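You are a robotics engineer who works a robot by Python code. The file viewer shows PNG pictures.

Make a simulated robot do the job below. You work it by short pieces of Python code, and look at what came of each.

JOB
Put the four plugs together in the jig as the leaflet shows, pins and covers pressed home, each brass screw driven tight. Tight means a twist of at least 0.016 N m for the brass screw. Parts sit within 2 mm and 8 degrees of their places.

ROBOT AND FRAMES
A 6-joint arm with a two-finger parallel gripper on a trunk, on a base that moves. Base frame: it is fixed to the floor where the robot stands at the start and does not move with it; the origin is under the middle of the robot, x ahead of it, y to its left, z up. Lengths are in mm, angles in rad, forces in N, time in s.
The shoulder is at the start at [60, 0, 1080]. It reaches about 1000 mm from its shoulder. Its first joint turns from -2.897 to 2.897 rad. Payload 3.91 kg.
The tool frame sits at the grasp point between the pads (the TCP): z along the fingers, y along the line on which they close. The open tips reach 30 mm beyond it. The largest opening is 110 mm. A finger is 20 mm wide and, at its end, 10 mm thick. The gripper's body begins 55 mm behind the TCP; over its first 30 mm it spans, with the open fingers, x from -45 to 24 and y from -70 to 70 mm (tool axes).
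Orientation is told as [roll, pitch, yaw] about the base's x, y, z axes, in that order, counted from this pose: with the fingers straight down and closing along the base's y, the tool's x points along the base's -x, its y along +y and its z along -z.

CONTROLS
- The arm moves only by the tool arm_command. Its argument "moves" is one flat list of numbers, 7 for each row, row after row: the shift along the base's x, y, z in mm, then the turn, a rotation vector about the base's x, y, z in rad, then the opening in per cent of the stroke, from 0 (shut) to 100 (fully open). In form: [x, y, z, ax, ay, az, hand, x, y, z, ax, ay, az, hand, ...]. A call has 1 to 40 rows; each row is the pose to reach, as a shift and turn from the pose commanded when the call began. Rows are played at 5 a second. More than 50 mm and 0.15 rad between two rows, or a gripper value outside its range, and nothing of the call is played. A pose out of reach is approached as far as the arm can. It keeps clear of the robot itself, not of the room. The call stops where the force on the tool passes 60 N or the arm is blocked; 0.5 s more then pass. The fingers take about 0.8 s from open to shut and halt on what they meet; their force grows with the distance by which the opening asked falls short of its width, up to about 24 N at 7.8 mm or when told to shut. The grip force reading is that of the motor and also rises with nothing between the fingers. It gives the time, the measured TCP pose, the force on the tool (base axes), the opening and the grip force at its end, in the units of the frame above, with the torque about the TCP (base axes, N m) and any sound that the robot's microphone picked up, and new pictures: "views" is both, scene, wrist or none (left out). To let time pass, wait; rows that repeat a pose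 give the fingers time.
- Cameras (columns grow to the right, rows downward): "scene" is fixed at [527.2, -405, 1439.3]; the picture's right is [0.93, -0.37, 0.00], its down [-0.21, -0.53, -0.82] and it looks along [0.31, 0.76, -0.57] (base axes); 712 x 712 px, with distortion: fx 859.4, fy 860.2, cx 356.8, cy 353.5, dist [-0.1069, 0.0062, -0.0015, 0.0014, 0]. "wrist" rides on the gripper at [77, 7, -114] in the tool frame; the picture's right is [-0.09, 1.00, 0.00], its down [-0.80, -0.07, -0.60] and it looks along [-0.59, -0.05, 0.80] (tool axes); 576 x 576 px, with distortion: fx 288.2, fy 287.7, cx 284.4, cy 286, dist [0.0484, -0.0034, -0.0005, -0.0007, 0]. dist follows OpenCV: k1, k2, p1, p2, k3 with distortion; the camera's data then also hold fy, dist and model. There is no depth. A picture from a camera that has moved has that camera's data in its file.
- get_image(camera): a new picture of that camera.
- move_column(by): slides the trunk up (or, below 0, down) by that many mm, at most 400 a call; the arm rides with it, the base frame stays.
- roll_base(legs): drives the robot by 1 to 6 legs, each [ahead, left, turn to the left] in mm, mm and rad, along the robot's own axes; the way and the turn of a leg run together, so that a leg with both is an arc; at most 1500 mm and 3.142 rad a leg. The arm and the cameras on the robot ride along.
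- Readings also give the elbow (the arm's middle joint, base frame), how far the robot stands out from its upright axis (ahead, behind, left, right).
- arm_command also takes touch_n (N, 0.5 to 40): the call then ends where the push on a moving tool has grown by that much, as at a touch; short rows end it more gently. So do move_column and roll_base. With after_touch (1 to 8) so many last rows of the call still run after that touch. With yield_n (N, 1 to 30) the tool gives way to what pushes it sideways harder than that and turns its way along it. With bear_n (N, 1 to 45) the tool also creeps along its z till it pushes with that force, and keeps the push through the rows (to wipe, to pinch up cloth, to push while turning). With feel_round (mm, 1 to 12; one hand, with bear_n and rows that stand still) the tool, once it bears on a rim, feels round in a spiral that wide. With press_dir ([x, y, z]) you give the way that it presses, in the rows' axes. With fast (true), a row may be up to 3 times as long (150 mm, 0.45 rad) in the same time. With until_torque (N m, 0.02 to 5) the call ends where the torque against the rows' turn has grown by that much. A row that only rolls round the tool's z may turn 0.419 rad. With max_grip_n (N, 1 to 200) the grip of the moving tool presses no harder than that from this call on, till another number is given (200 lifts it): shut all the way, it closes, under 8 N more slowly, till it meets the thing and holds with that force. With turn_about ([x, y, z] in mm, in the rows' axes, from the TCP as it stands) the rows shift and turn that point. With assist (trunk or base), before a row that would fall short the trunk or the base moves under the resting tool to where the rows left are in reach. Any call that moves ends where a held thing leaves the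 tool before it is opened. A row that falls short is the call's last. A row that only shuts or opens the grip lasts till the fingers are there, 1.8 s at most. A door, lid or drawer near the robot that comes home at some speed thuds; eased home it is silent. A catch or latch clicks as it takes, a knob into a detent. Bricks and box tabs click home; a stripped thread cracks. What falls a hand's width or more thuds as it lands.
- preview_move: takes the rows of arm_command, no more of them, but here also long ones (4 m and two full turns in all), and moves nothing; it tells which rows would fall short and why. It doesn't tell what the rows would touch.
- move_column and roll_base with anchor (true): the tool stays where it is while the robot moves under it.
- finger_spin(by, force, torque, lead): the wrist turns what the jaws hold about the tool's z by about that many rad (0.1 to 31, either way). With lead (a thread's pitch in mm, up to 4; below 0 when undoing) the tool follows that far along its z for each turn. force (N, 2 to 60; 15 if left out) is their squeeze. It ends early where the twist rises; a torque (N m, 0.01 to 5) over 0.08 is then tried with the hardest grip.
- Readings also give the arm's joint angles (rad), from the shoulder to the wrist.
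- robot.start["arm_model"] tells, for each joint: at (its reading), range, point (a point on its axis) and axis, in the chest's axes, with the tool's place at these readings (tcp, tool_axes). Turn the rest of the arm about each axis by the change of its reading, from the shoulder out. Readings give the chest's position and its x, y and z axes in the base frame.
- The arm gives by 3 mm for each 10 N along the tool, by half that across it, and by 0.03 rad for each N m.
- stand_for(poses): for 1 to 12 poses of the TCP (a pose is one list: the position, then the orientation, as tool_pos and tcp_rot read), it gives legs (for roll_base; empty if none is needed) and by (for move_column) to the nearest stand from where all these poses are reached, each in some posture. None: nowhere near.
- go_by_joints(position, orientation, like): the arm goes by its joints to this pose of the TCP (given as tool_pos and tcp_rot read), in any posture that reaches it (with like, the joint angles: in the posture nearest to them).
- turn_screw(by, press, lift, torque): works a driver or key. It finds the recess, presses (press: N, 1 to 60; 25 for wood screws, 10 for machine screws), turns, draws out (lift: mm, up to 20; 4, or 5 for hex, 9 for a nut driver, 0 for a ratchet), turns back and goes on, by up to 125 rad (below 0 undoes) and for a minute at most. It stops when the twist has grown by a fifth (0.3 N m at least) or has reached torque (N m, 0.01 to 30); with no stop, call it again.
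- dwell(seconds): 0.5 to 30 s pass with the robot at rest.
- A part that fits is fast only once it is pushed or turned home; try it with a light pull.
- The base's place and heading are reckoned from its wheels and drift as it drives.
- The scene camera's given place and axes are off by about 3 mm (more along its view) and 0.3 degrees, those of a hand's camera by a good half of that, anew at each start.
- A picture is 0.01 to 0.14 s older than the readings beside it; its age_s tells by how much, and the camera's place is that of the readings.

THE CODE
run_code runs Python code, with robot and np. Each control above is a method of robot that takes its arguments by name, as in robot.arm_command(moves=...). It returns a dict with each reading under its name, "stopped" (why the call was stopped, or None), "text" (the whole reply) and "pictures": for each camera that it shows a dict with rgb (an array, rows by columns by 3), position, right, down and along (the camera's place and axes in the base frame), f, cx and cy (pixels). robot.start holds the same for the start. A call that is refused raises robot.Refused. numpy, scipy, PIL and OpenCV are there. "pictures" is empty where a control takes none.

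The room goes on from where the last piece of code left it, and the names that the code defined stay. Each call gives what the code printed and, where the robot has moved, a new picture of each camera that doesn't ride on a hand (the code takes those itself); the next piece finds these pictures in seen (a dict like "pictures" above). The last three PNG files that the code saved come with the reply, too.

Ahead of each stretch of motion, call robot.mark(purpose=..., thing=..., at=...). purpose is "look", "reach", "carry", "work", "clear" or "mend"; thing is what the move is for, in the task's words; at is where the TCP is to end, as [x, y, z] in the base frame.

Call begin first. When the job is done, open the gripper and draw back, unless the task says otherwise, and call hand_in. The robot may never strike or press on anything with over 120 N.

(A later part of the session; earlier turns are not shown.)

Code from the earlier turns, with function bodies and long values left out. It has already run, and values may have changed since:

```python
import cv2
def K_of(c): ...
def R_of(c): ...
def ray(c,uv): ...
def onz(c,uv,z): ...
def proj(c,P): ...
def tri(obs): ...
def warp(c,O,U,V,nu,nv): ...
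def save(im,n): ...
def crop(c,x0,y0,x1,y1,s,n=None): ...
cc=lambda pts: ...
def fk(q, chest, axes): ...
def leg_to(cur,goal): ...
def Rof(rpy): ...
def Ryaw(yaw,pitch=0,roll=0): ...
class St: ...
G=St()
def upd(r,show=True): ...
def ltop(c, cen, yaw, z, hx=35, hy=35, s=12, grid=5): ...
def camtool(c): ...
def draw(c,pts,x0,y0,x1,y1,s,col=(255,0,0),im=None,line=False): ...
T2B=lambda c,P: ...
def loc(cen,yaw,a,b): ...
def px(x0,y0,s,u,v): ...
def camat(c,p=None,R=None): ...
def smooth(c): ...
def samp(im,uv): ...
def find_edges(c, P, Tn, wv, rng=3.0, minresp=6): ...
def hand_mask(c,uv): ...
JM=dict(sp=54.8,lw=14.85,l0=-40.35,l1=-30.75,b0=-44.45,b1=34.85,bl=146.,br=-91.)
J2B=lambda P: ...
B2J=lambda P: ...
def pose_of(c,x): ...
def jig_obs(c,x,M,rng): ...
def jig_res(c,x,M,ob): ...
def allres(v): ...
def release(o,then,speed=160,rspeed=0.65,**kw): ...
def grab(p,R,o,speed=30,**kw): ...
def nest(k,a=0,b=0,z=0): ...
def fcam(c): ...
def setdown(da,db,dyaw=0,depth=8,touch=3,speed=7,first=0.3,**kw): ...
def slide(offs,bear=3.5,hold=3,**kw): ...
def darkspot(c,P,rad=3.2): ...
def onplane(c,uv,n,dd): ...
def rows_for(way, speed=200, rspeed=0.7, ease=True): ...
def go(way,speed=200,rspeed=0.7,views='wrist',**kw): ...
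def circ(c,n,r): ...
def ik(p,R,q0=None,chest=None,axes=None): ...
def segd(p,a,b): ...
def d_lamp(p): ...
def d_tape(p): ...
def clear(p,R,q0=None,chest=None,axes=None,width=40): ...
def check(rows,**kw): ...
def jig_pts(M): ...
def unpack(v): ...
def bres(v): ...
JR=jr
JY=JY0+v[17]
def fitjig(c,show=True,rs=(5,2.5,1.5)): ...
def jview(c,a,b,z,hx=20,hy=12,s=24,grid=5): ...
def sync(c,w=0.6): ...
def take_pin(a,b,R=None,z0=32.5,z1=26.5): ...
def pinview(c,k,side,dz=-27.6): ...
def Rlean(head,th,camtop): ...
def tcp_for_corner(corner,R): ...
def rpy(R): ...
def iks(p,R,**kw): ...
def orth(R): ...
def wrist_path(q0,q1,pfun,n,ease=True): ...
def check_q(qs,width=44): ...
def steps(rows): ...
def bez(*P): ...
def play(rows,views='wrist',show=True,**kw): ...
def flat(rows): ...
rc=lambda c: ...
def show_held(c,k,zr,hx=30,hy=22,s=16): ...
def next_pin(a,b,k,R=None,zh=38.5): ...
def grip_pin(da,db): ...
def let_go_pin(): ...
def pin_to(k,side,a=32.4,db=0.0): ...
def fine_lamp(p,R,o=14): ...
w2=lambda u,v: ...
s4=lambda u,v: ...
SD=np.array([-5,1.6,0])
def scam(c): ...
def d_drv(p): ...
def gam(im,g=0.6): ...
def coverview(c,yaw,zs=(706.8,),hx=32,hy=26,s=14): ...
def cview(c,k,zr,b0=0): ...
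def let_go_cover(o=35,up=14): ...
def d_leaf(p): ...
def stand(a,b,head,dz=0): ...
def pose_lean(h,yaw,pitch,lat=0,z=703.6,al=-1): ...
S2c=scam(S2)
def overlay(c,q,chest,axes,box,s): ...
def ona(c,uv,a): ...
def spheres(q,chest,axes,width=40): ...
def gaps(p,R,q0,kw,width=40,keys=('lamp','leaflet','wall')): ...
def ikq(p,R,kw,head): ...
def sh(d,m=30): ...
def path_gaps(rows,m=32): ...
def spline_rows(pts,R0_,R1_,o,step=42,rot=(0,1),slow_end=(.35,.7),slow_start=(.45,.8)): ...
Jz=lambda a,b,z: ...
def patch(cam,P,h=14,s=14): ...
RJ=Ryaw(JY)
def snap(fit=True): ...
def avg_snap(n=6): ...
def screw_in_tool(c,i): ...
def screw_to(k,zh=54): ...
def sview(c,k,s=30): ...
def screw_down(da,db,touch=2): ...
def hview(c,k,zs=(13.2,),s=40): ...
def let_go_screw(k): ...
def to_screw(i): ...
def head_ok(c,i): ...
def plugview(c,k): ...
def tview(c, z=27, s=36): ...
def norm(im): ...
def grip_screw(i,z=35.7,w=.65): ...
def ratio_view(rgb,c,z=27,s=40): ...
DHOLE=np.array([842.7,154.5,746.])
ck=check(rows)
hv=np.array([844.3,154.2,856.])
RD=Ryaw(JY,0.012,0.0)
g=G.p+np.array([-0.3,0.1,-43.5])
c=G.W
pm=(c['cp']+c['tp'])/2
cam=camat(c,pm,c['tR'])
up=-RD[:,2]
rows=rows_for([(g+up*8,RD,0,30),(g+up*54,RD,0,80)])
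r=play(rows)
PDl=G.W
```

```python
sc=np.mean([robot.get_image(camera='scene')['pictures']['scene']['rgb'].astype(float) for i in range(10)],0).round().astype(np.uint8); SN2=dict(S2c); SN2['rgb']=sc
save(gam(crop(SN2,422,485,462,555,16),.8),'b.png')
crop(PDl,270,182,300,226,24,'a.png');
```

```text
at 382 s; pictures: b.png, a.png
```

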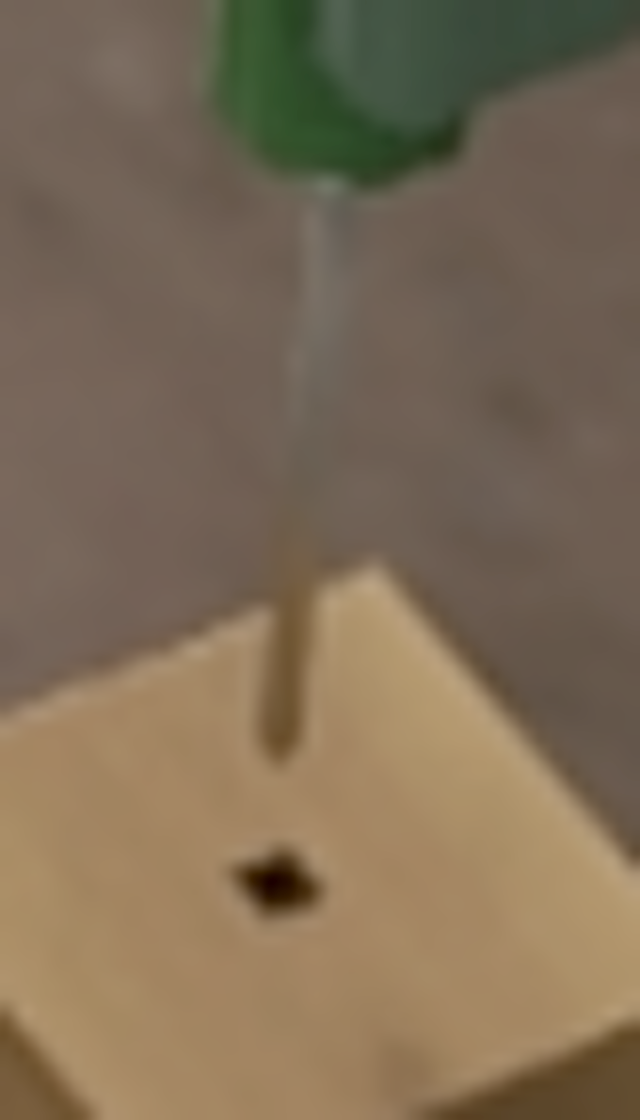

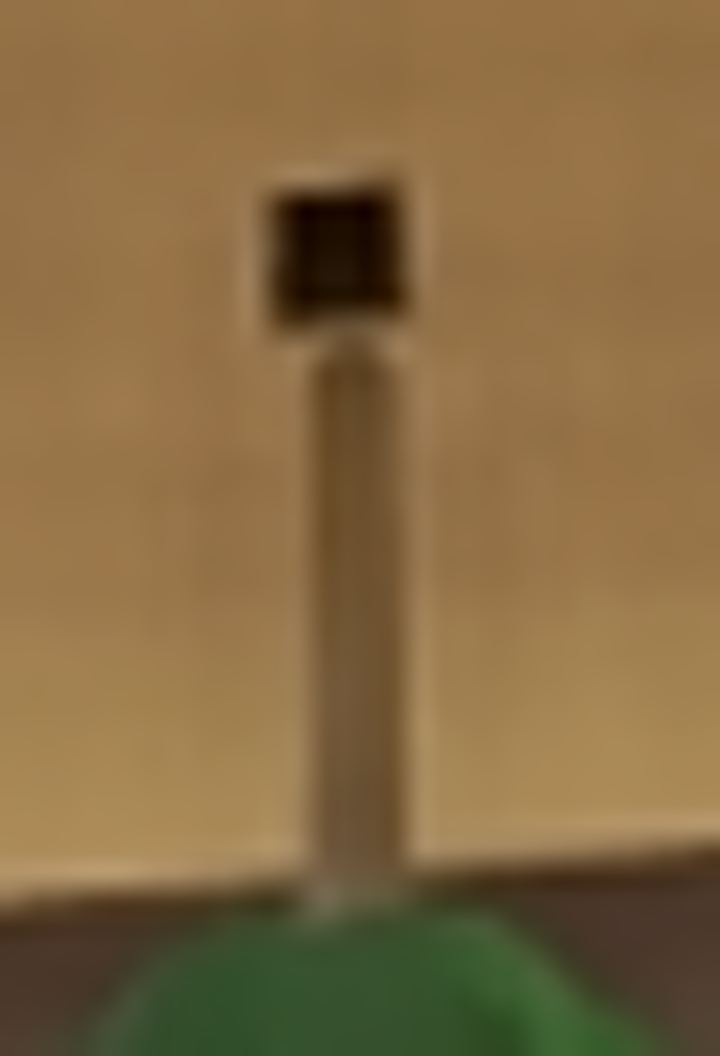

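```python
print(G.p,G.mp,rpy(G.R),rpy(G.mR))
print(G.last['text'])
```

```text
[844.64422363 154.369712   866.49611205] [843.6 154.6 866.1] [-6.938893903907228e-18, 0.011999999999999789, 0.10779144342501304] [0.0040000000000000036, 0.007000000000000117, 0.107]
time: 382.4
tool_pos: [843.6, 154.6, 866.1]
tcp_rot: [0.004, 0.007, 0.107]
ft_force: [-0.4, -0.1, -0.5]
torque: [0.0, 0.02, -0.01]
width: 17.3
grip_force: 23.9
joint angles: [1.347, 0.918, 0.0, 1.203, -0.005, 1.026, -0.756]
elbow: [659.5, 379.6, 1303.5]
joints allow a turn about the tool's z of: [3.665, -2.269]
trunk travel left (down, up): [-417.0, 123.0]
robot x, y, heading: [366.7, 528.4, 0.691]
stands out: [280.0, 280.0, 280.0, 653.0]
chest position: [366.7, 526.2, 1002.7]
chest axes: [[0.7679, 0.6406, 0.0001], [-0.6406, 0.7679, 0.0021], [0.0012, -0.0017, 1.0]]
stops so far: 1, the hardest at 102 N
at 382 s; pictures: none, as the robot has not moved
```

```python
c=PDl
print(c['tp'],c['cp'],rpy(c['tR']))
cw=rc(c)
tipw=px(270,182,24,352,335); holew=px(270,182,24,338,255)
tips=px(422,485,16,279,765); holes=px(422,485,16,277,883)
sc=scam(SN2) if 'SN2' in globals() else None
print(SD, np.array(SN2['position']), np.array(S2c['position']))
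H,e=tri([(cw,holew),(sc,holes)]);print('hole',H,e)
T,e=tri([(cw,tipw),(sc,tips)]);print('tip',T,e)
print('tip in tool',(T-c['tp'])@c['tR'], 'diff', T-H)
print('tip via DHOLE',((T-H+DHOLE)-c['tp'])@c['tR'])
# wrist ray in tool frame
d=ray(cw,tipw)@c['tR']; o=(cw['position']-c['tp'])@c['tR']
for z in (100,104,106,108,110,112): print(z,o+d*(z-o[2])/d[2])
save(c['rgb'],'a.png'); crop(c,250,160,330,260,10,'b.png')
crop(SN2,400,420,480,560,7,'c.png')
```

```text
[843.6 154.6 866.1] [844.64422363 154.369712   866.49611205] [0.0040000000000000036, 0.007000000000000117, 0.107]
[-5.   1.6  0. ] [ 522.2 -403.4 1439.3] [ 522.2 -403.4 1439.3]
hole [839.60092015 155.0104932  749.62542123] [array([ 0.6, -3.6]), array([ 2.3, -0.9])]
tip [838.77510164 155.31361415 760.95781152] [array([ 0.5, -3.2]), array([ 2. , -0.9])]
tip in tool [  3.9849885    0.80411321 105.17671774] diff [-0.8258185   0.30312095 11.3323903 ]
tip via DHOLE [ 9.32847427e-01 -4.88394443e-02  1.08777479e+02]
100 [  3.3584718    0.33940544 100.        ]
104 [  1.97044892   0.22711002 104.        ]
106 [  1.27643749   0.17096231 106.        ]
108 [  0.58242605   0.1148146  108.        ]
110 [-1.11585384e-01  5.86668962e-02  1.10000000e+02]
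112 [-8.05596820e-01  2.51918792e-03  1.12000000e+02]
at 382 s; pictures: a.png, b.png, c.png
```

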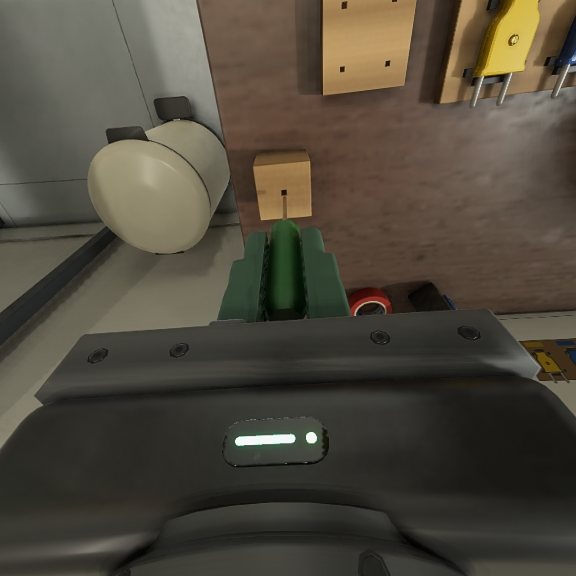

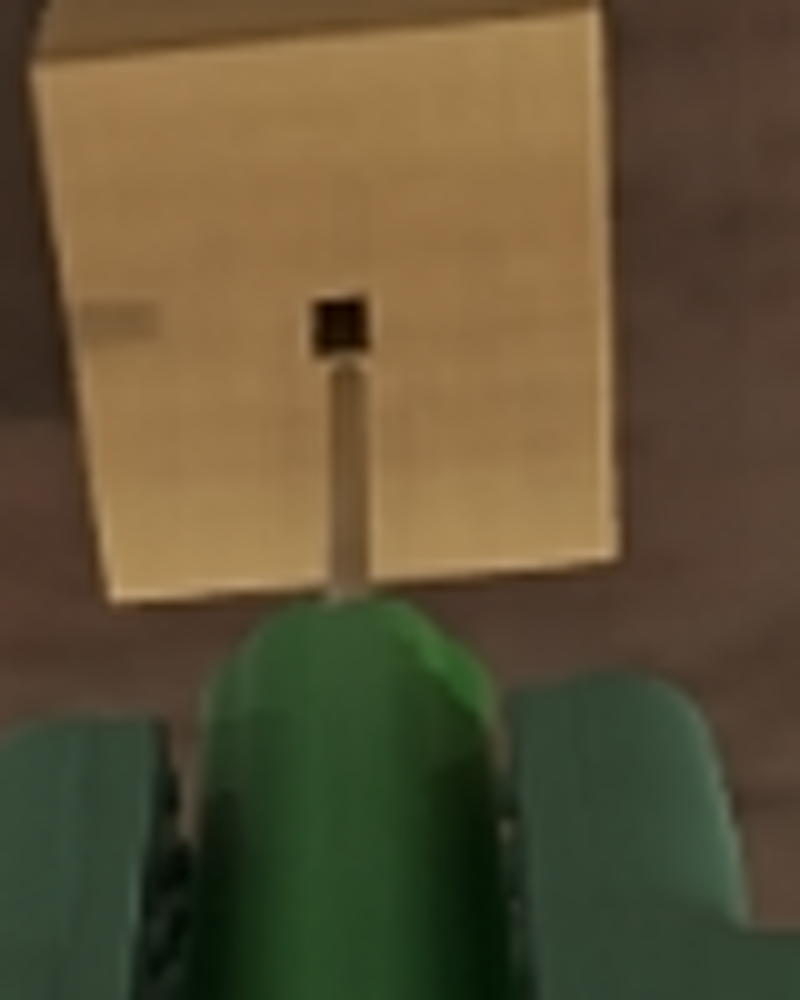

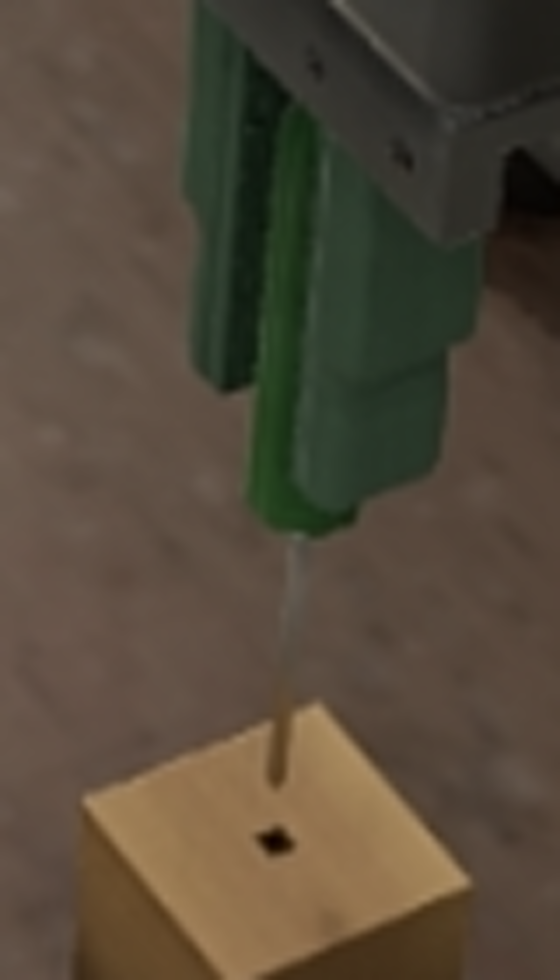

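```python
sc=SN2
H,e=tri([(cw,holew),(sc,holes)]);print('hole',H,e)
T,e=tri([(cw,tipw),(sc,tips)]);print('tip',T,e)
print('tip in tool',(T-c['tp'])@c['tR'], 'diff', T-H)
print('tip via DHOLE',((T-H+DHOLE)-c['tp'])@c['tR'])
print(RJ,RD)
```

```text
hole [842.76172444 154.64338572 747.826441  ] [array([ 0.1, -0.3]), array([ 0.2, -0.1])]
tip [841.97796893 154.97399996 759.09695296] [array([-0. ,  0.1]), array([-0.1,  0. ])]
tip in tool [  0.82375918   0.11703842 107.01275933] diff [-0.78375551  0.33061424 11.27051196]
tip via DHOLE [ 8.87656774e-01 -2.62419746e-02  1.08839134e+02]
[[-0.99419613 -0.10758283  0.        ]
 [-0.10758283  0.99419613  0.        ]
 [ 0.          0.         -1.        ]] [[-9.94124544e-01 -1.07582827e-01 -1.19300672e-02]
 [-1.07575081e-01  9.94196125e-01 -1.29096294e-03]
 [ 1.19997120e-02 -1.08420217e-19 -9.99928001e-01]]
at 382 s; pictures: none, as the robot has not moved
```

```python
TIP=np.array([0.6,0.05,108.0])
SH={3:(3.2,-0.45),2:(3.4,0.1),1:(3.5,0.25),0:(3.4,0.1)}
def drv_pose(k,h=7,R=None):
    R=RJ if R is None else R
    return nest(k,SH[k][0],SH[k][1],15.2+h)-R@TIP
tgt=drv_pose(3)
pts=[G.p,J2B([50,-120,162]),J2B([14,20,156]),J2B([4.5,98,141]),tgt]
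rows=spline_rows(pts,G.R,RJ,0,step=42,rot=(0,.6),slow_end=(.15,.35,.7))
for p,R,o in rows: print(B2J(p+R@TIP).round(1))
print(check([(p,R,17.3) for p,R,o in rows]))
print(robot.preview_move(moves=flat(rows))['text'])
```

```text
[  73.5 -195.    47.8]
[  63.2 -164.9   51.2]
[  50.9 -127.    53.8]
[ 39.4 -88.7  54.2]
[ 29.  -50.1  53.1]
[ 19.7 -11.2  50.7]
[12.1 27.9 47.2]
[ 6.7 67.3 41.9]
[ 4.2 94.2 34.8]
[  3.4 105.7  27. ]
[  3.2 109.3  22.2]
{'lamp': (144, 'wrist', 10), 'leaflet': (221, 'wrist', 2), 'driver': (-15, 'finger', 0), 'tape': (179, 'finger', 2), 'wall': (206, 'wrist', 0)}
every row is in reach
at 382 s; pictures: scene
```

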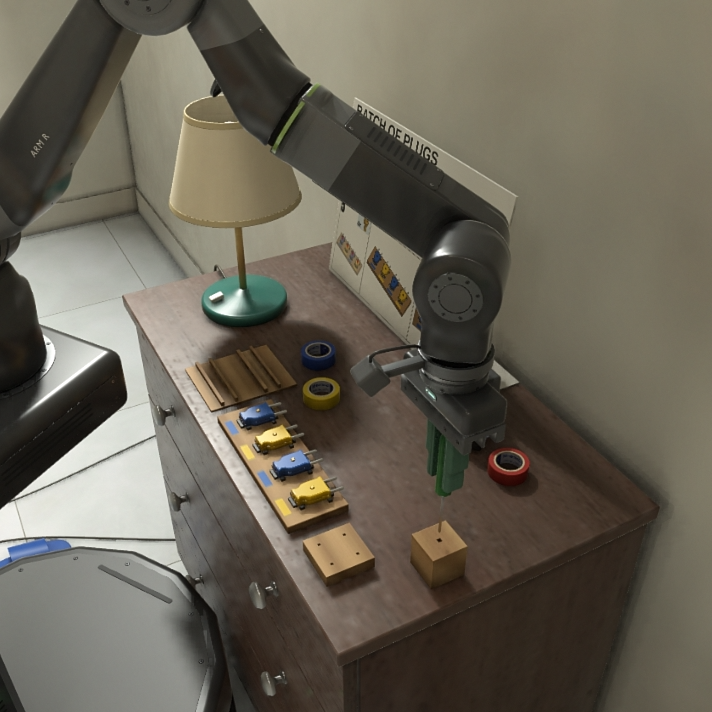

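```python
robot.mark(purpose='carry',thing='screwdriver to the brass screw of the left blue plug',at=[float(x) for x in tgt])
r=play(rows)
c=G.W; fc=fitjig(c)
def tipview(c,k,s=14):
    fc=fcam(c); hd=nest(k,SH[k][0],SH[k][1],15.2); u=proj(fc,hd); t=proj(fc,c['fp']+c['fR']@TIP)
    x0,y0=int(u[0])-30,int(u[1])-28
    im=gam(crop(c,x0,y0,x0+60,y0+64,s),.8).copy()
    for q,col in((u,(255,0,0)),(t,(0,255,255))):
        cv2.circle(im,(int((q[0]-x0+.5)*s),int((q[1]-y0+.5)*s)),3,col,-1)
    print('tip in nest',(B2J(c['fp']+c['fR']@TIP)-[0,(k-1)*JM['sp'],0]).round(2),'crop',x0,y0,s)
    return im
save(c['rgb'],'a.png'); save(tipview(c,3),'b.png')
```

```text
t 385.2 posJ [  2.9 109.  129.4] cmdJ [  3.8 109.3 130.2] rot [0.003, -0.004, 0.107] F [-0.2, 0.4, 0.0] T [-0.01, 0.01, 0.03] w 17.3 gf 24.4 ['stops so far: 1, the hardest at 102 N'] pic 166
jigfit n 223 med 0.084 dp [-0.19 -0.39 -0.04] drot [ 0.0013 -0.0045 -0.0007] tcp in jig [  3.61 108.89 130.16]
tip in nest [ 3.5  -0.69 22.16] crop 254 163 14
at 385 s; pictures: scene, a.png, b.png
```

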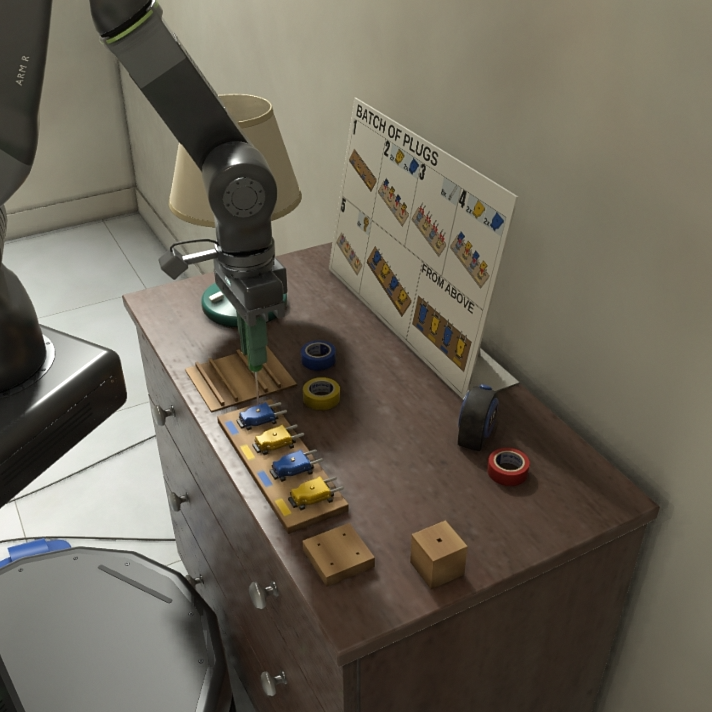

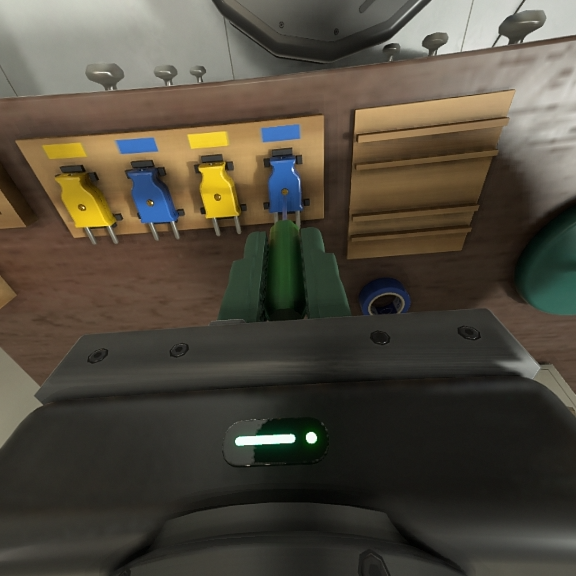

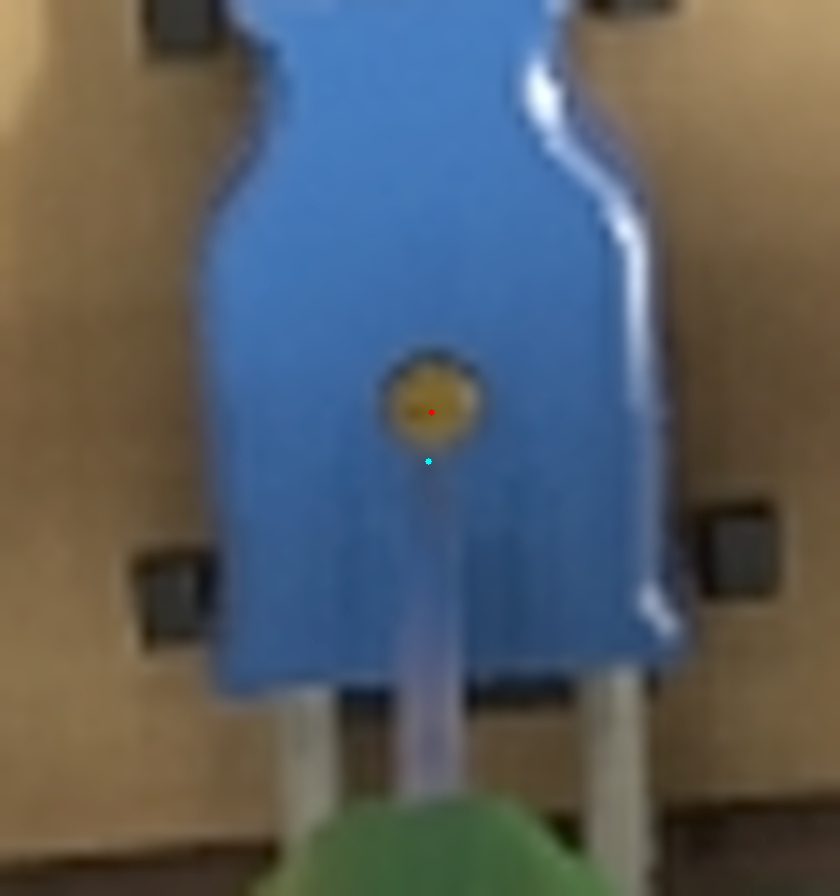

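```python
robot.mark(purpose='work',thing='brass screw of the left blue plug',at=[float(x) for x in drv_pose(3,-3)])
r=robot.turn_screw(by=100,press=10,lift=4,torque=0.025)
print(r['text']); upd(r,False)
print(B2J(G.mp))
G.p=G.mp.copy();G.R=G.mR.copy()
c=snap(False); save(c['rgb'],'a.png')
```

```text
time: 447.9
tool_pos: [734.1, 465.3, 833.4]
tcp_rot: [0.012, -0.005, 0.291]
ft_force: [-0.9, -0.4, 1.9]
mean force: [-0.3, -0.02, 3.41]
torque: [0.07, 0.06, 0.0]
width: 17.3
grip_force: 24.0
joint angles: [0.817, 0.616, 0.0, 2.039, 0.026, 0.485, -0.435]
elbow: [619.0, 537.9, 1379.2]
trunk travel left (down, up): [-417.0, 123.0]
robot x, y, heading: [366.7, 528.4, 0.691]
stands out: [346.0, 280.0, 280.0, 346.0]
chest position: [366.9, 527.4, 1002.3]
chest axes: [[0.7679, 0.6406, -0.0002], [-0.6406, 0.7679, 0.0009], [0.0007, -0.0006, 1.0]]
stops so far: 1, the hardest at 102 N
turned: 0.0
stopped: the bit has found no recess
[  4.87749516 109.05585849 120.61277958]
at 448 s; pictures: scene, a.png
```

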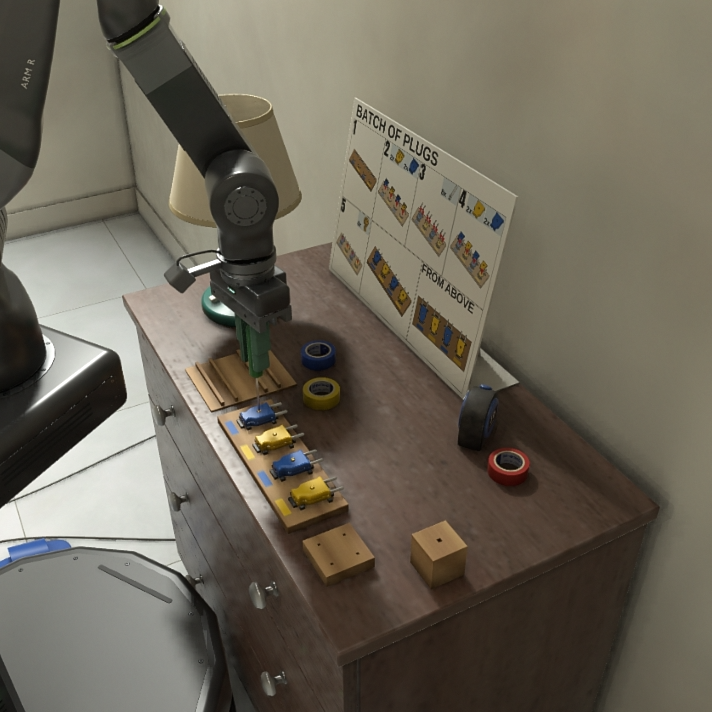

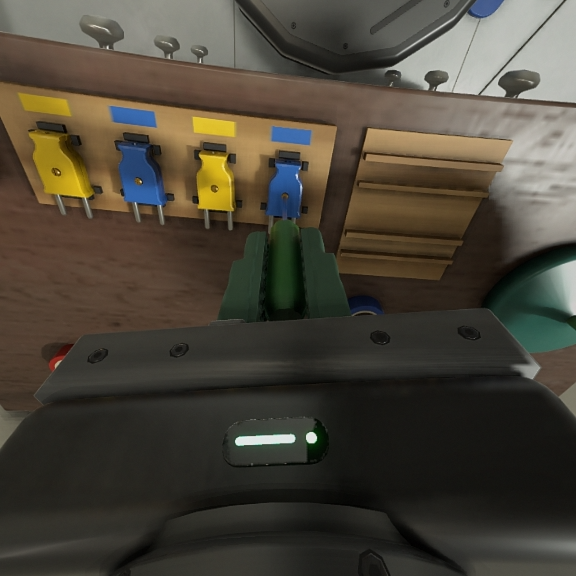

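```python
c=avg_snap(6) if False else c
fc=fitjig(c)
save(tipview(c,3),'b.png')
s=scam(seen['scene']); u=proj(s,nest(3,3.2,-.45,15.2)); print(u)
im=gam(crop(s,int(u[0])-25,int(u[1])-45,int(u[0])+25,int(u[1])+20,14),.8); save(im,'c.png')
```

```text
jigfit n 213 med 0.073 dp [-0.77 -1.54  0.66] drot [-0.003   0.0018 -0.0008] tcp in jig [  4.11 107.51 121.27]
tip in nest [ 3.61 -1.28 13.28] crop 255 167 14
[258.26517857 410.08774428]
at 448 s; pictures: b.png, c.png
```

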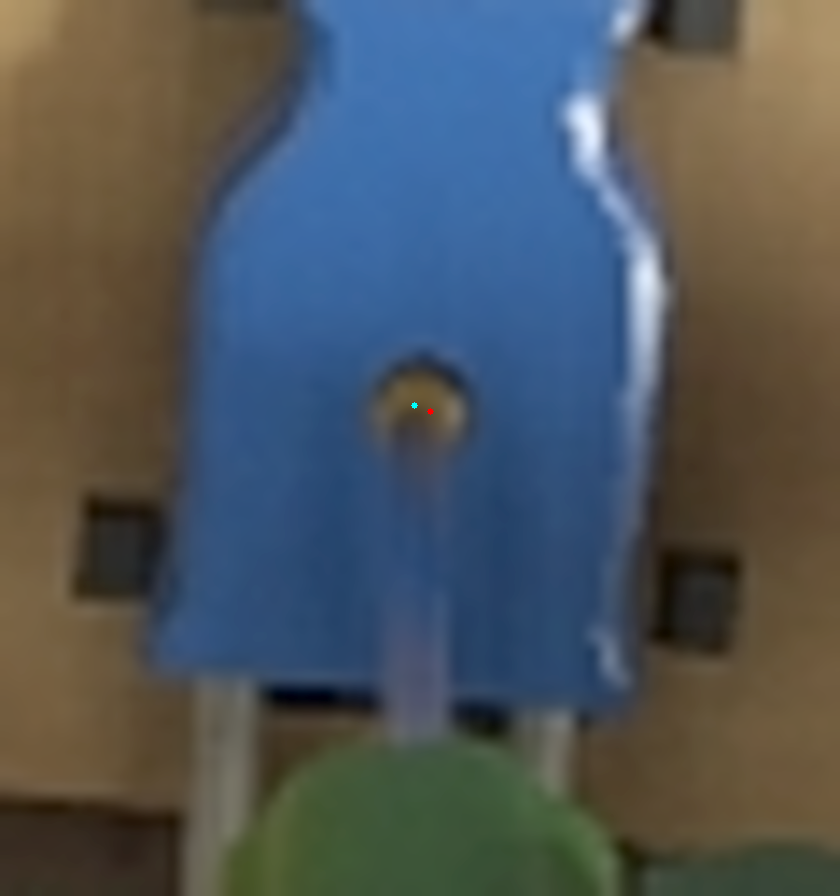

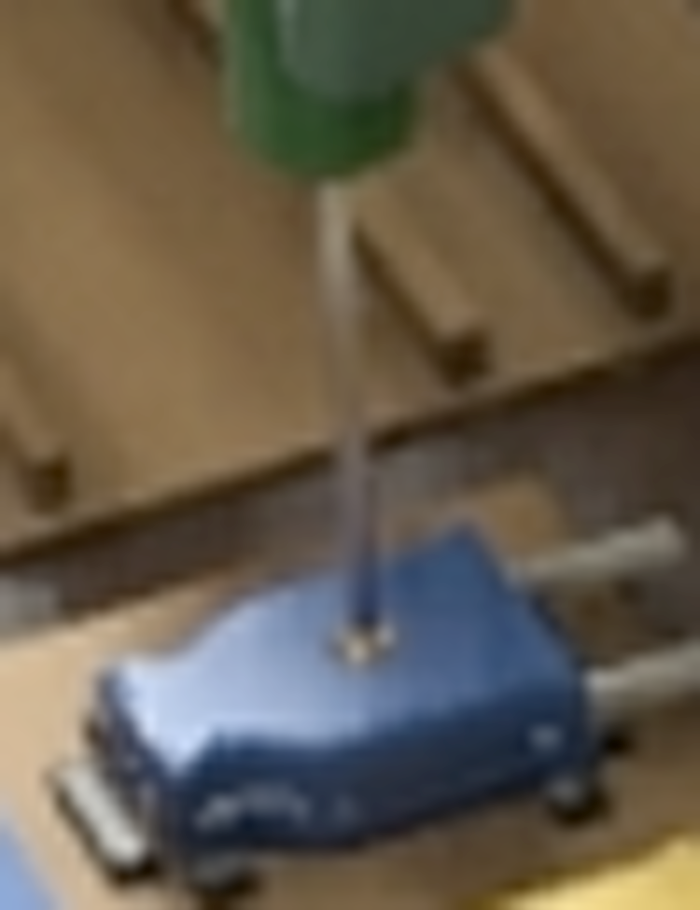

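```python
c=avg_snap(10); fc=fitjig(c)
c0=G.pics[166]
y=2*JM['sp']
im=np.hstack([gam(jview(cc,3,y,13.2,hx=14,hy=13,s=26,grid=2),.8) for cc in (c0,c)])
save(im,'a.png')
ss=[robot.get_image(camera='scene') for i in range(10)]
s=scam(ss[0]['pictures']['scene']); s['rgb']=np.mean([q['pictures']['scene']['rgb'] for q in ss],0).round().astype(np.uint8)
SS1=s
ims=[]
for k in (3,2,1):
    u=proj(s,nest(k,*SH[k],15.2)); ims.append(gam(crop(s,int(u[0])-10,int(u[1])-14,int(u[0])+10,int(u[1])+10,24),.8))
save(np.hstack(ims),'b.png')
print(ss[0]['text']); print(ss[0].keys())
```

```text
jigfit n 213 med 0.075 dp [-0.78 -1.54  0.66] drot [-0.003   0.0018 -0.0008] tcp in jig [  4.1  107.52 121.27]
taken
dict_keys(['stopped', 'text', 'taken', 'pictures'])
at 448 s; pictures: a.png, b.png
```

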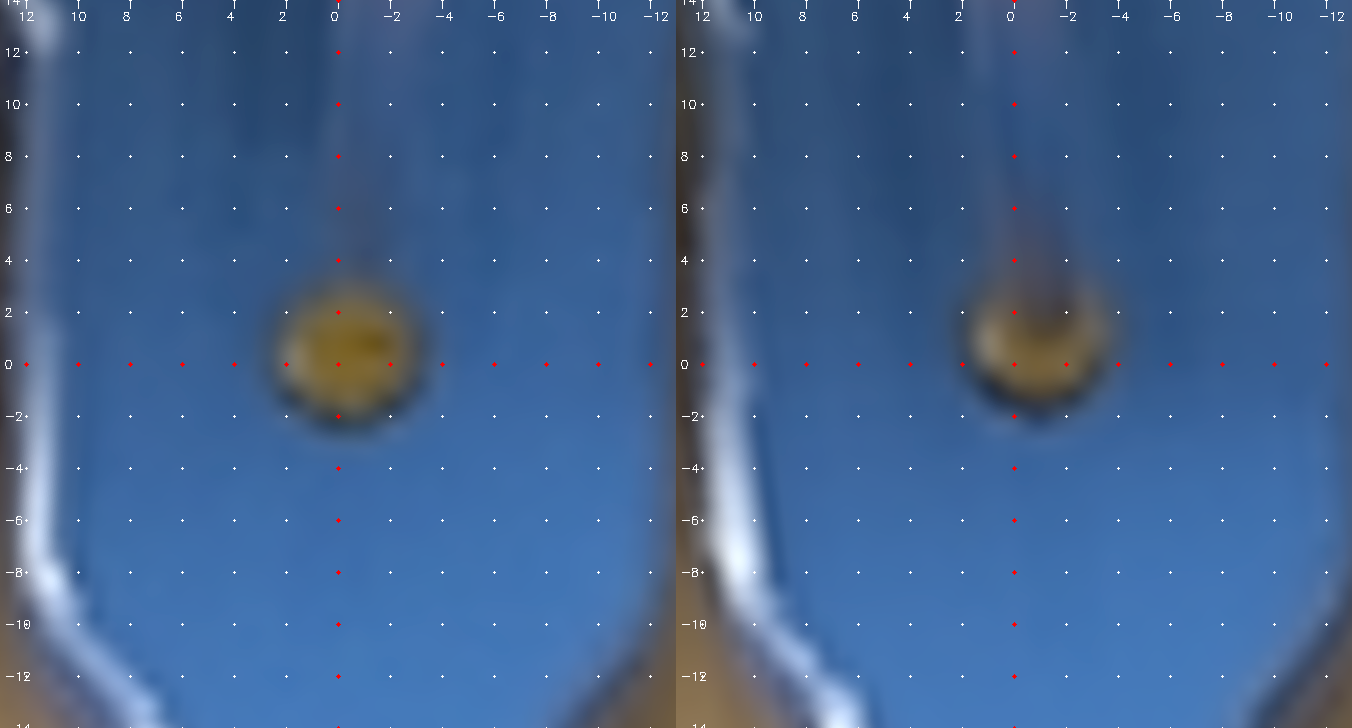

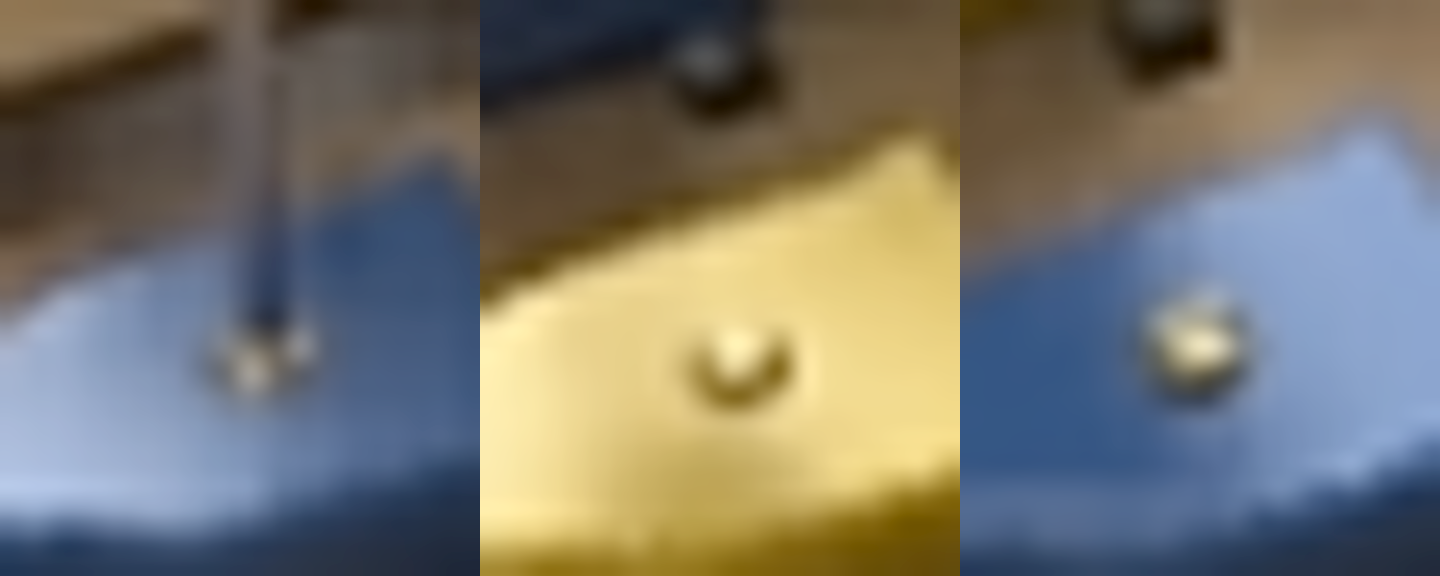

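```python
for l in G.log[-3:]: print(l['time'],l['tcp_rot'],l['joint angles'] if 'joint angles' in l else [k for k in l.keys()])
print([ (j['range']) for j in robot.start['arm_model']['joints']] if 'joints' in robot.start['arm_model'] else robot.start['arm_model'])
T=np.array([l['torque'] for l in G.log if 'torque' in l and np.linalg.norm(l['ft_force'])<1.5]); print(len(T),T.mean(0),T.std(0))
z=G.mR[:,2]
mv=[]
for i in range(1,9): mv+=[0,0,0]+list(z*0.4*i)+[0]
print(robot.preview_move(moves=[float(x) for x in mv])['text'])
mv=[]
for i in range(1,8): mv+=[0,0,0]+list(-z*0.4*i)+[0]
print(robot.preview_move(moves=[float(x) for x in mv])['text'])
```

```text
382.4 [0.004, 0.007, 0.107] [1.347, 0.918, 0.0, 1.203, -0.005, 1.026, -0.756]
385.2 [0.003, -0.004, 0.107] [0.808, 0.59, 0.0, 2.046, 0.007, 0.504, -0.227]
447.9 [0.012, -0.005, 0.291] [0.817, 0.616, 0.0, 2.039, 0.026, 0.485, -0.435]
{'at': [0.01257, 0.52953, 0.0, 1.63921, 0.0, 0.97267, -0.01274], 'range': [[-2.86234, 2.86234], [-1.46608, 2.05949], [0.0, 0.0], [0.03491, 2.6529], [-2.86234, 2.86234], [-2.00713, 2.00713], [-3.00197, 3.00197]], 'point': [[59.1, 0.1, -179.8], [58.9, 0.1, 0.2], [124.0, -0.7, 111.6], [232.6, -2.1, 396.7], [299.7, -2.9, 290.6], [501.3, -70.6, 153.0], [501.4, -70.6, 83.0]], 'axis': [[0.001, -0.0001, -1.0], [0.0126, 0.9999, -0.0001], [0.0, 0.0, 0.0], [0.0126, 0.9999, -0.0001], [0.8269, -0.0105, -0.5622], [0.0126, 0.9999, -0.0001], [0.001, -0.0001, -1.0]], 'slides': [False, False, False, False, False, False, False], 'tcp': [501.6, -70.6, -52.0], 'tool_axes': [[-1.0, -0.0001, -0.001], [-0.0001, 1.0, -0.0001], [0.001, -0.0001, -1.0]]}
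133 [-0.00015038 -0.00481203  0.00390977] [0.01903637 0.0216118  0.02316448]
every row is in reach
would fall short: row 7 (row 7: joint 6 at its end (1 is at the shoulder); short by 1.0 mm and 0.209 rad; another posture of the arm reaches the last pose; with assist the robot looks for a place from which the rows are in reach)
at 448 s; pictures: scene
```

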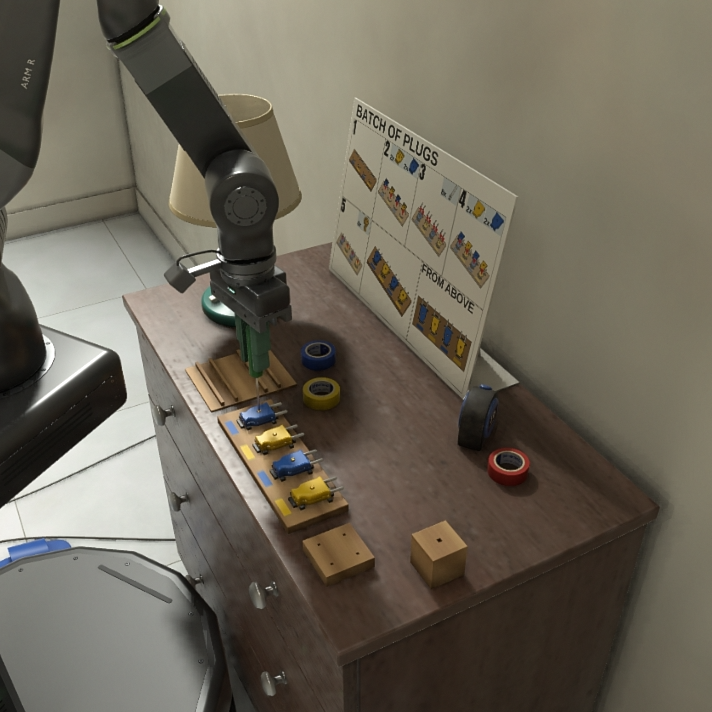

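```python
robot.mark(purpose='work',thing='brass screw of the left blue plug',at=[float(x) for x in G.mp])
z=G.mR[:,2]
ang=[0,0,0,.2,.55,.95,1.35,1.75,2.15,2.55,2.95,3.2,3.2,3.2]
mv=[]
for a in ang: mv+=[0,0,0]+list(z*a)+[0]
r=robot.arm_command(moves=[float(x) for x in mv],bear_n=10,views='wrist')
print(r['text'])
G.p=np.array(r['tool_pos']);G.R=Rof(r['tcp_rot']); upd(r,False)
c=avg_snap(5); fc=fitjig(c)
save(c['rgb'],'a.png'); save(tipview(c,3),'b.png')
```

```text
time: 451.0
tool_pos: [732.9, 465.0, 832.7]
tcp_rot: [-0.013, -0.002, -2.913]
ft_force: [-1.0, -0.3, 10.4]
mean force: [-1.7, -0.57, 10.17]
torque: [-0.03, 0.13, -0.01]
width: 17.3
grip_force: 23.6
joint angles: [0.817, 0.62, 0.0, 2.037, 0.026, 0.49, 2.77]
elbow: [618.9, 540.0, 1381.3]
joints allow a turn about the tool's z of: [0.175, -5.76]
trunk travel left (down, up): [-417.0, 123.0]
robot x, y, heading: [366.7, 528.4, 0.691]
stands out: [347.0, 280.0, 280.0, 350.0]
chest position: [366.6, 527.5, 1002.4]
chest axes: [[0.7679, 0.6406, 0.0], [-0.6406, 0.7679, 0.0006], [0.0004, -0.0005, 1.0]]
stops so far: 1, the hardest at 102 N
jigfit n 184 med 0.167 dp [-0.09 -0.78  0.22] drot [-0.0021 -0.0042 -0.001 ] tcp in jig [  3.56 108.11 120.14]
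tip in nest [ 4.24 -0.51 12.14] crop 253 170 14
at 451 s; pictures: scene, a.png, b.png
```

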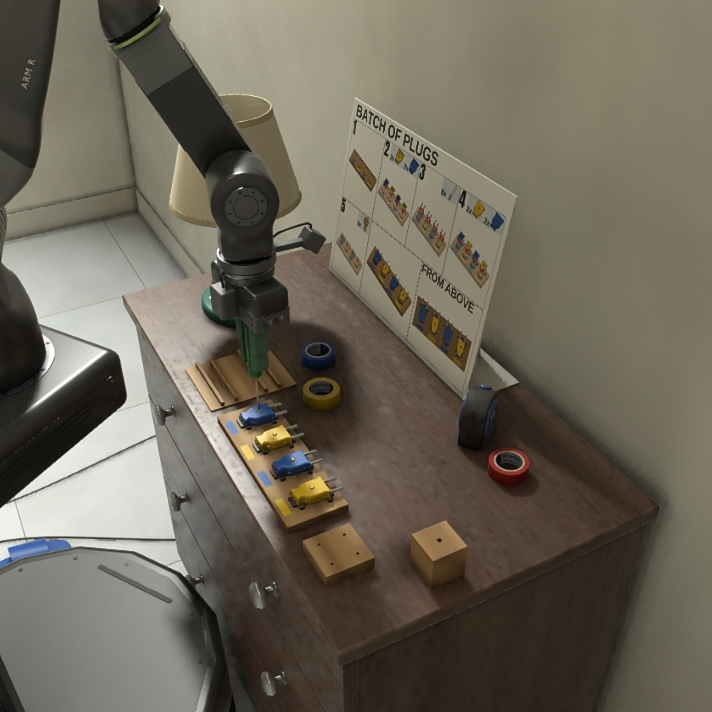

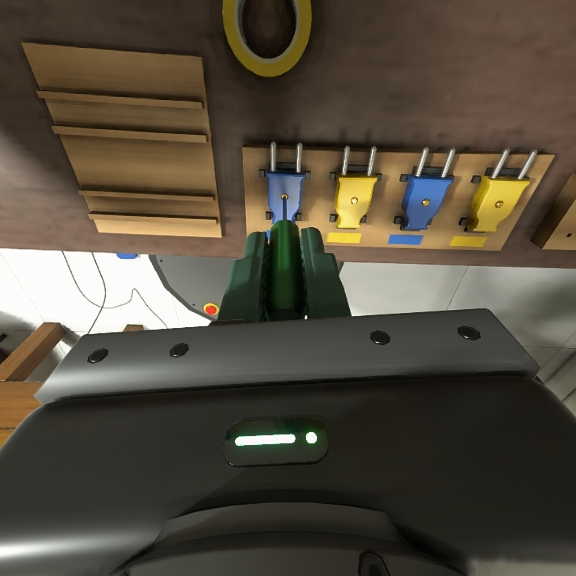

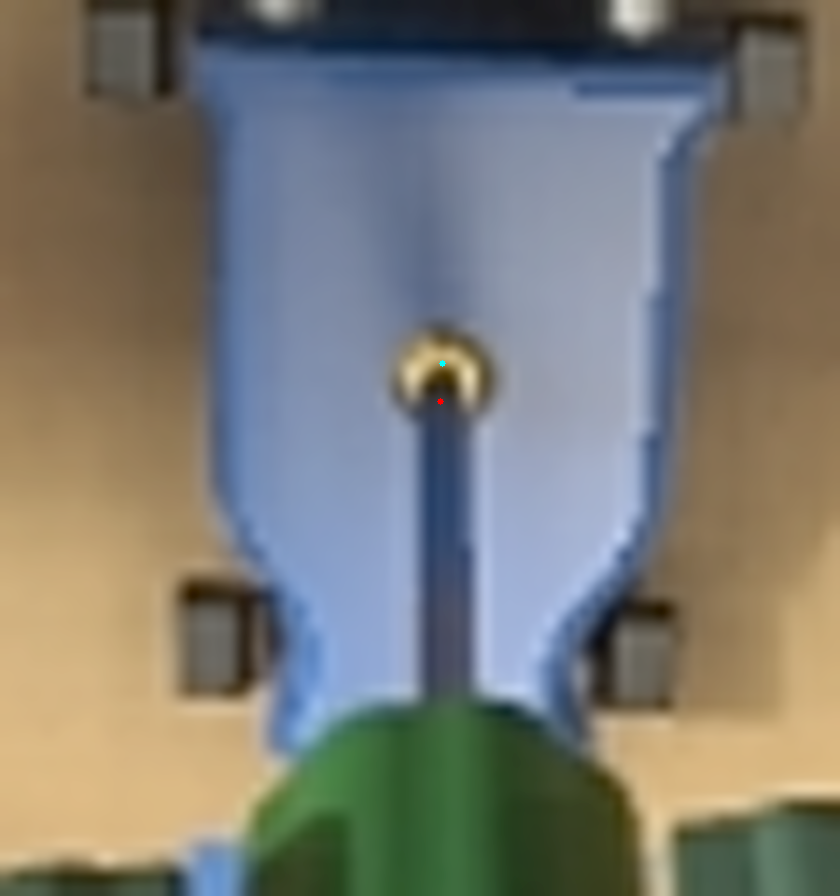

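```python
def avg_scene(n=8):
    ss=[robot.get_image(camera='scene')['pictures']['scene'] for i in range(n)]
    s=scam(ss[0]); s['rgb']=np.mean([q['rgb'] for q in ss],0).round().astype(np.uint8); return s
SS2=avg_scene()
def sheads(s,ks=(3,2,1,0),sc=18):
    ims=[]
    for k in ks:
        u=proj(s,nest(k,*SH[k],15.2)); ims.append(gam(crop(s,int(u[0])-10,int(u[1])-14,int(u[0])+10,int(u[1])+10,sc),.8))
    return np.hstack(ims)
save(np.vstack([sheads(SS1),sheads(SS2)]),'b.png')
im=np.hstack([gam(jview(c,3,(k-1)*JM['sp'],13.2,hx=10,hy=9,s=26,grid=2),.8) for k in (3,2,1)])
save(im,'a.png')
PH1=c
```

```text
at 451 s; pictures: b.png, a.png
```

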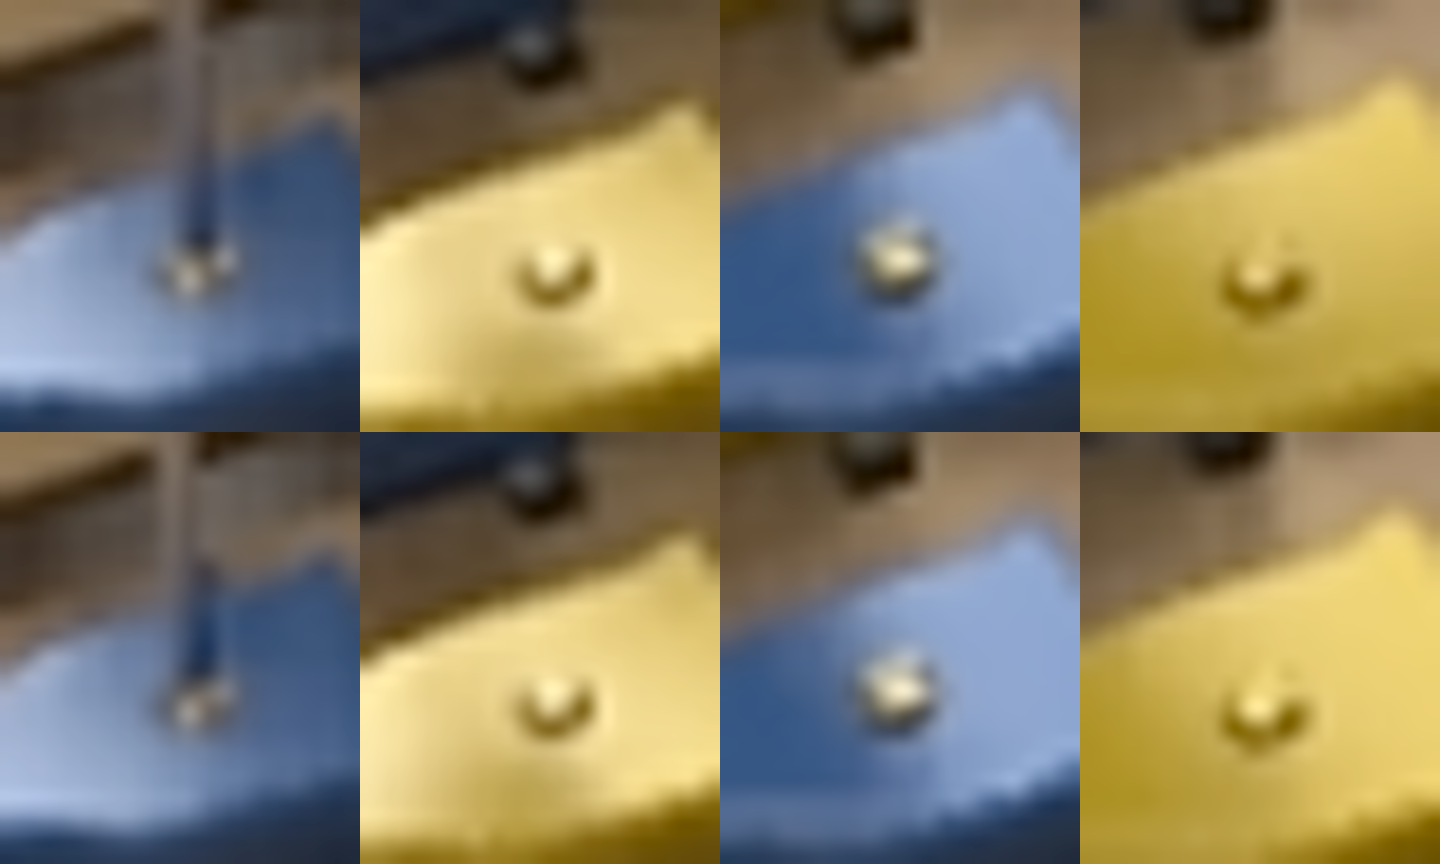

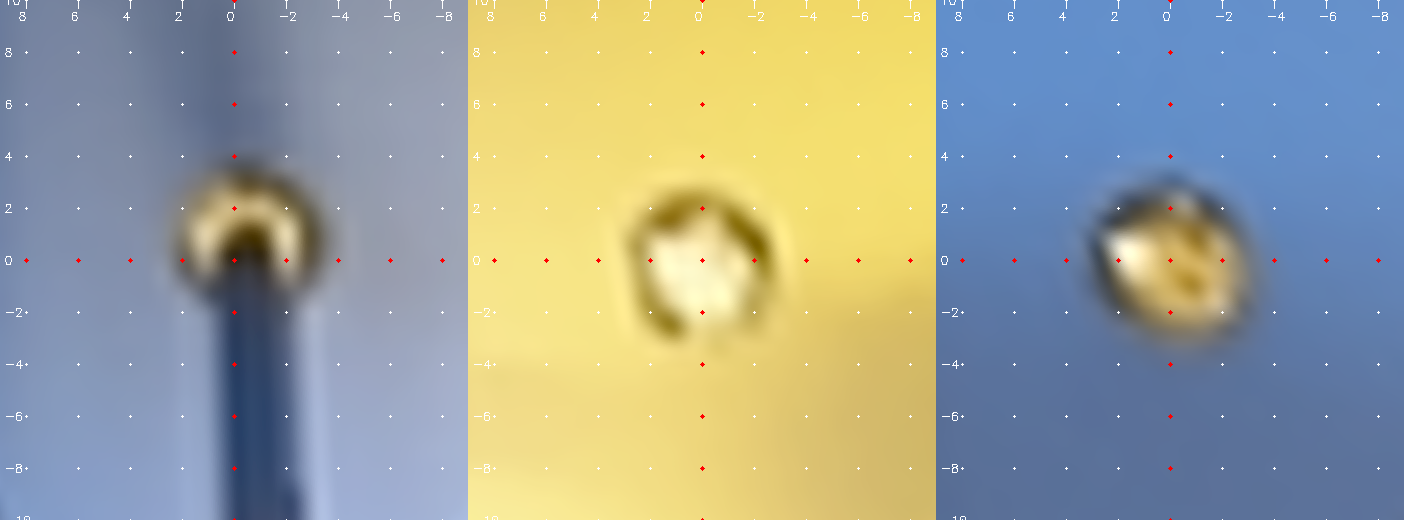

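```python
TIP=np.array([0.4,0.25,108.0])
def rolls(total,rate=0.41,ease=True):
    s=np.sign(total); t=abs(total)
    n=int(np.ceil(t/rate-(1 if ease else 0)))
    w=np.r_[.5,np.ones(max(n,0)),.5] if ease else np.ones(max(n,1))
    return s*np.cumsum(w)/w.sum()*t
def send(rows,views='wrist',**kw):
    mv=[]
    for d,v in rows: mv+=list(d)+list(v)+[0]
    r=robot.arm_command(moves=[float(x) for x in mv],views=views,**kw)
    G.p=np.array(r['tool_pos']);G.R=Rof(r['tcp_rot']); upd(r,False)
    ex=[l for l in r['text'].split('\n') if l.split(':')[0] not in('time','tool_pos','tcp_rot','ft_force','torque','width','grip_force','joint angles','elbow','trunk travel left (down, up)','robot x, y, heading','stands out','chest position','chest axes',"joints allow a turn about the tool's z of",'stops so far')]
    print('t',r['time'],'J',B2J(r['tool_pos']).round(1),'rot',r['tcp_rot'],'J7',r['joint angles'][-1],'F',r['ft_force'],'T',r['torque'],'w',r['width'],ex)
    return r
def tipnow(k,n=3):
    c=avg_snap(n); fitjig(c,show=False)
    t=B2J(c['fp']+c['fR']@TIP)-[0,(k-1)*JM['sp'],0]; print('   tip',t.round(2),'lean',(c['fR'][:,2]@JR).round(4)[:2]); return t
def back(ang,lift=5.5,shift=(0,0)):
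    z=G.mR[:,2]; d=-z*lift; d2=d+JR@np.r_[shift,0]
    rows=[(d,np.zeros(3))]+([(d2,np.zeros(3))] if np.any(shift) else [])+[(d2,z*a) for a in rolls(-ang)]
    return send(rows)
print(JR)
r=back(4.76)
t=tipnow(3)
save(G.W['rgb'],'a.png'); save(tipview(G.W,3),'b.png')
```

```text
[[ 0.99419613 -0.10758283  0.        ]
 [ 0.10758283  0.99419613  0.        ]
 [ 0.          0.          1.        ]]
t 454.2 J [  4.4 108.2 122.6] rot [0.002, -0.007, 1.843] J7 -1.969 F [-0.7, -0.2, 0.2] T [0.01, -0.01, -0.02] w 17.3 []
   tip [ 4.27 -2.03 15.82] lean [-0.0032  0.006 ]
tip in nest [ 4.27 -2.03 15.82] crop 255 169 14
at 454 s; pictures: scene, a.png, b.png
```

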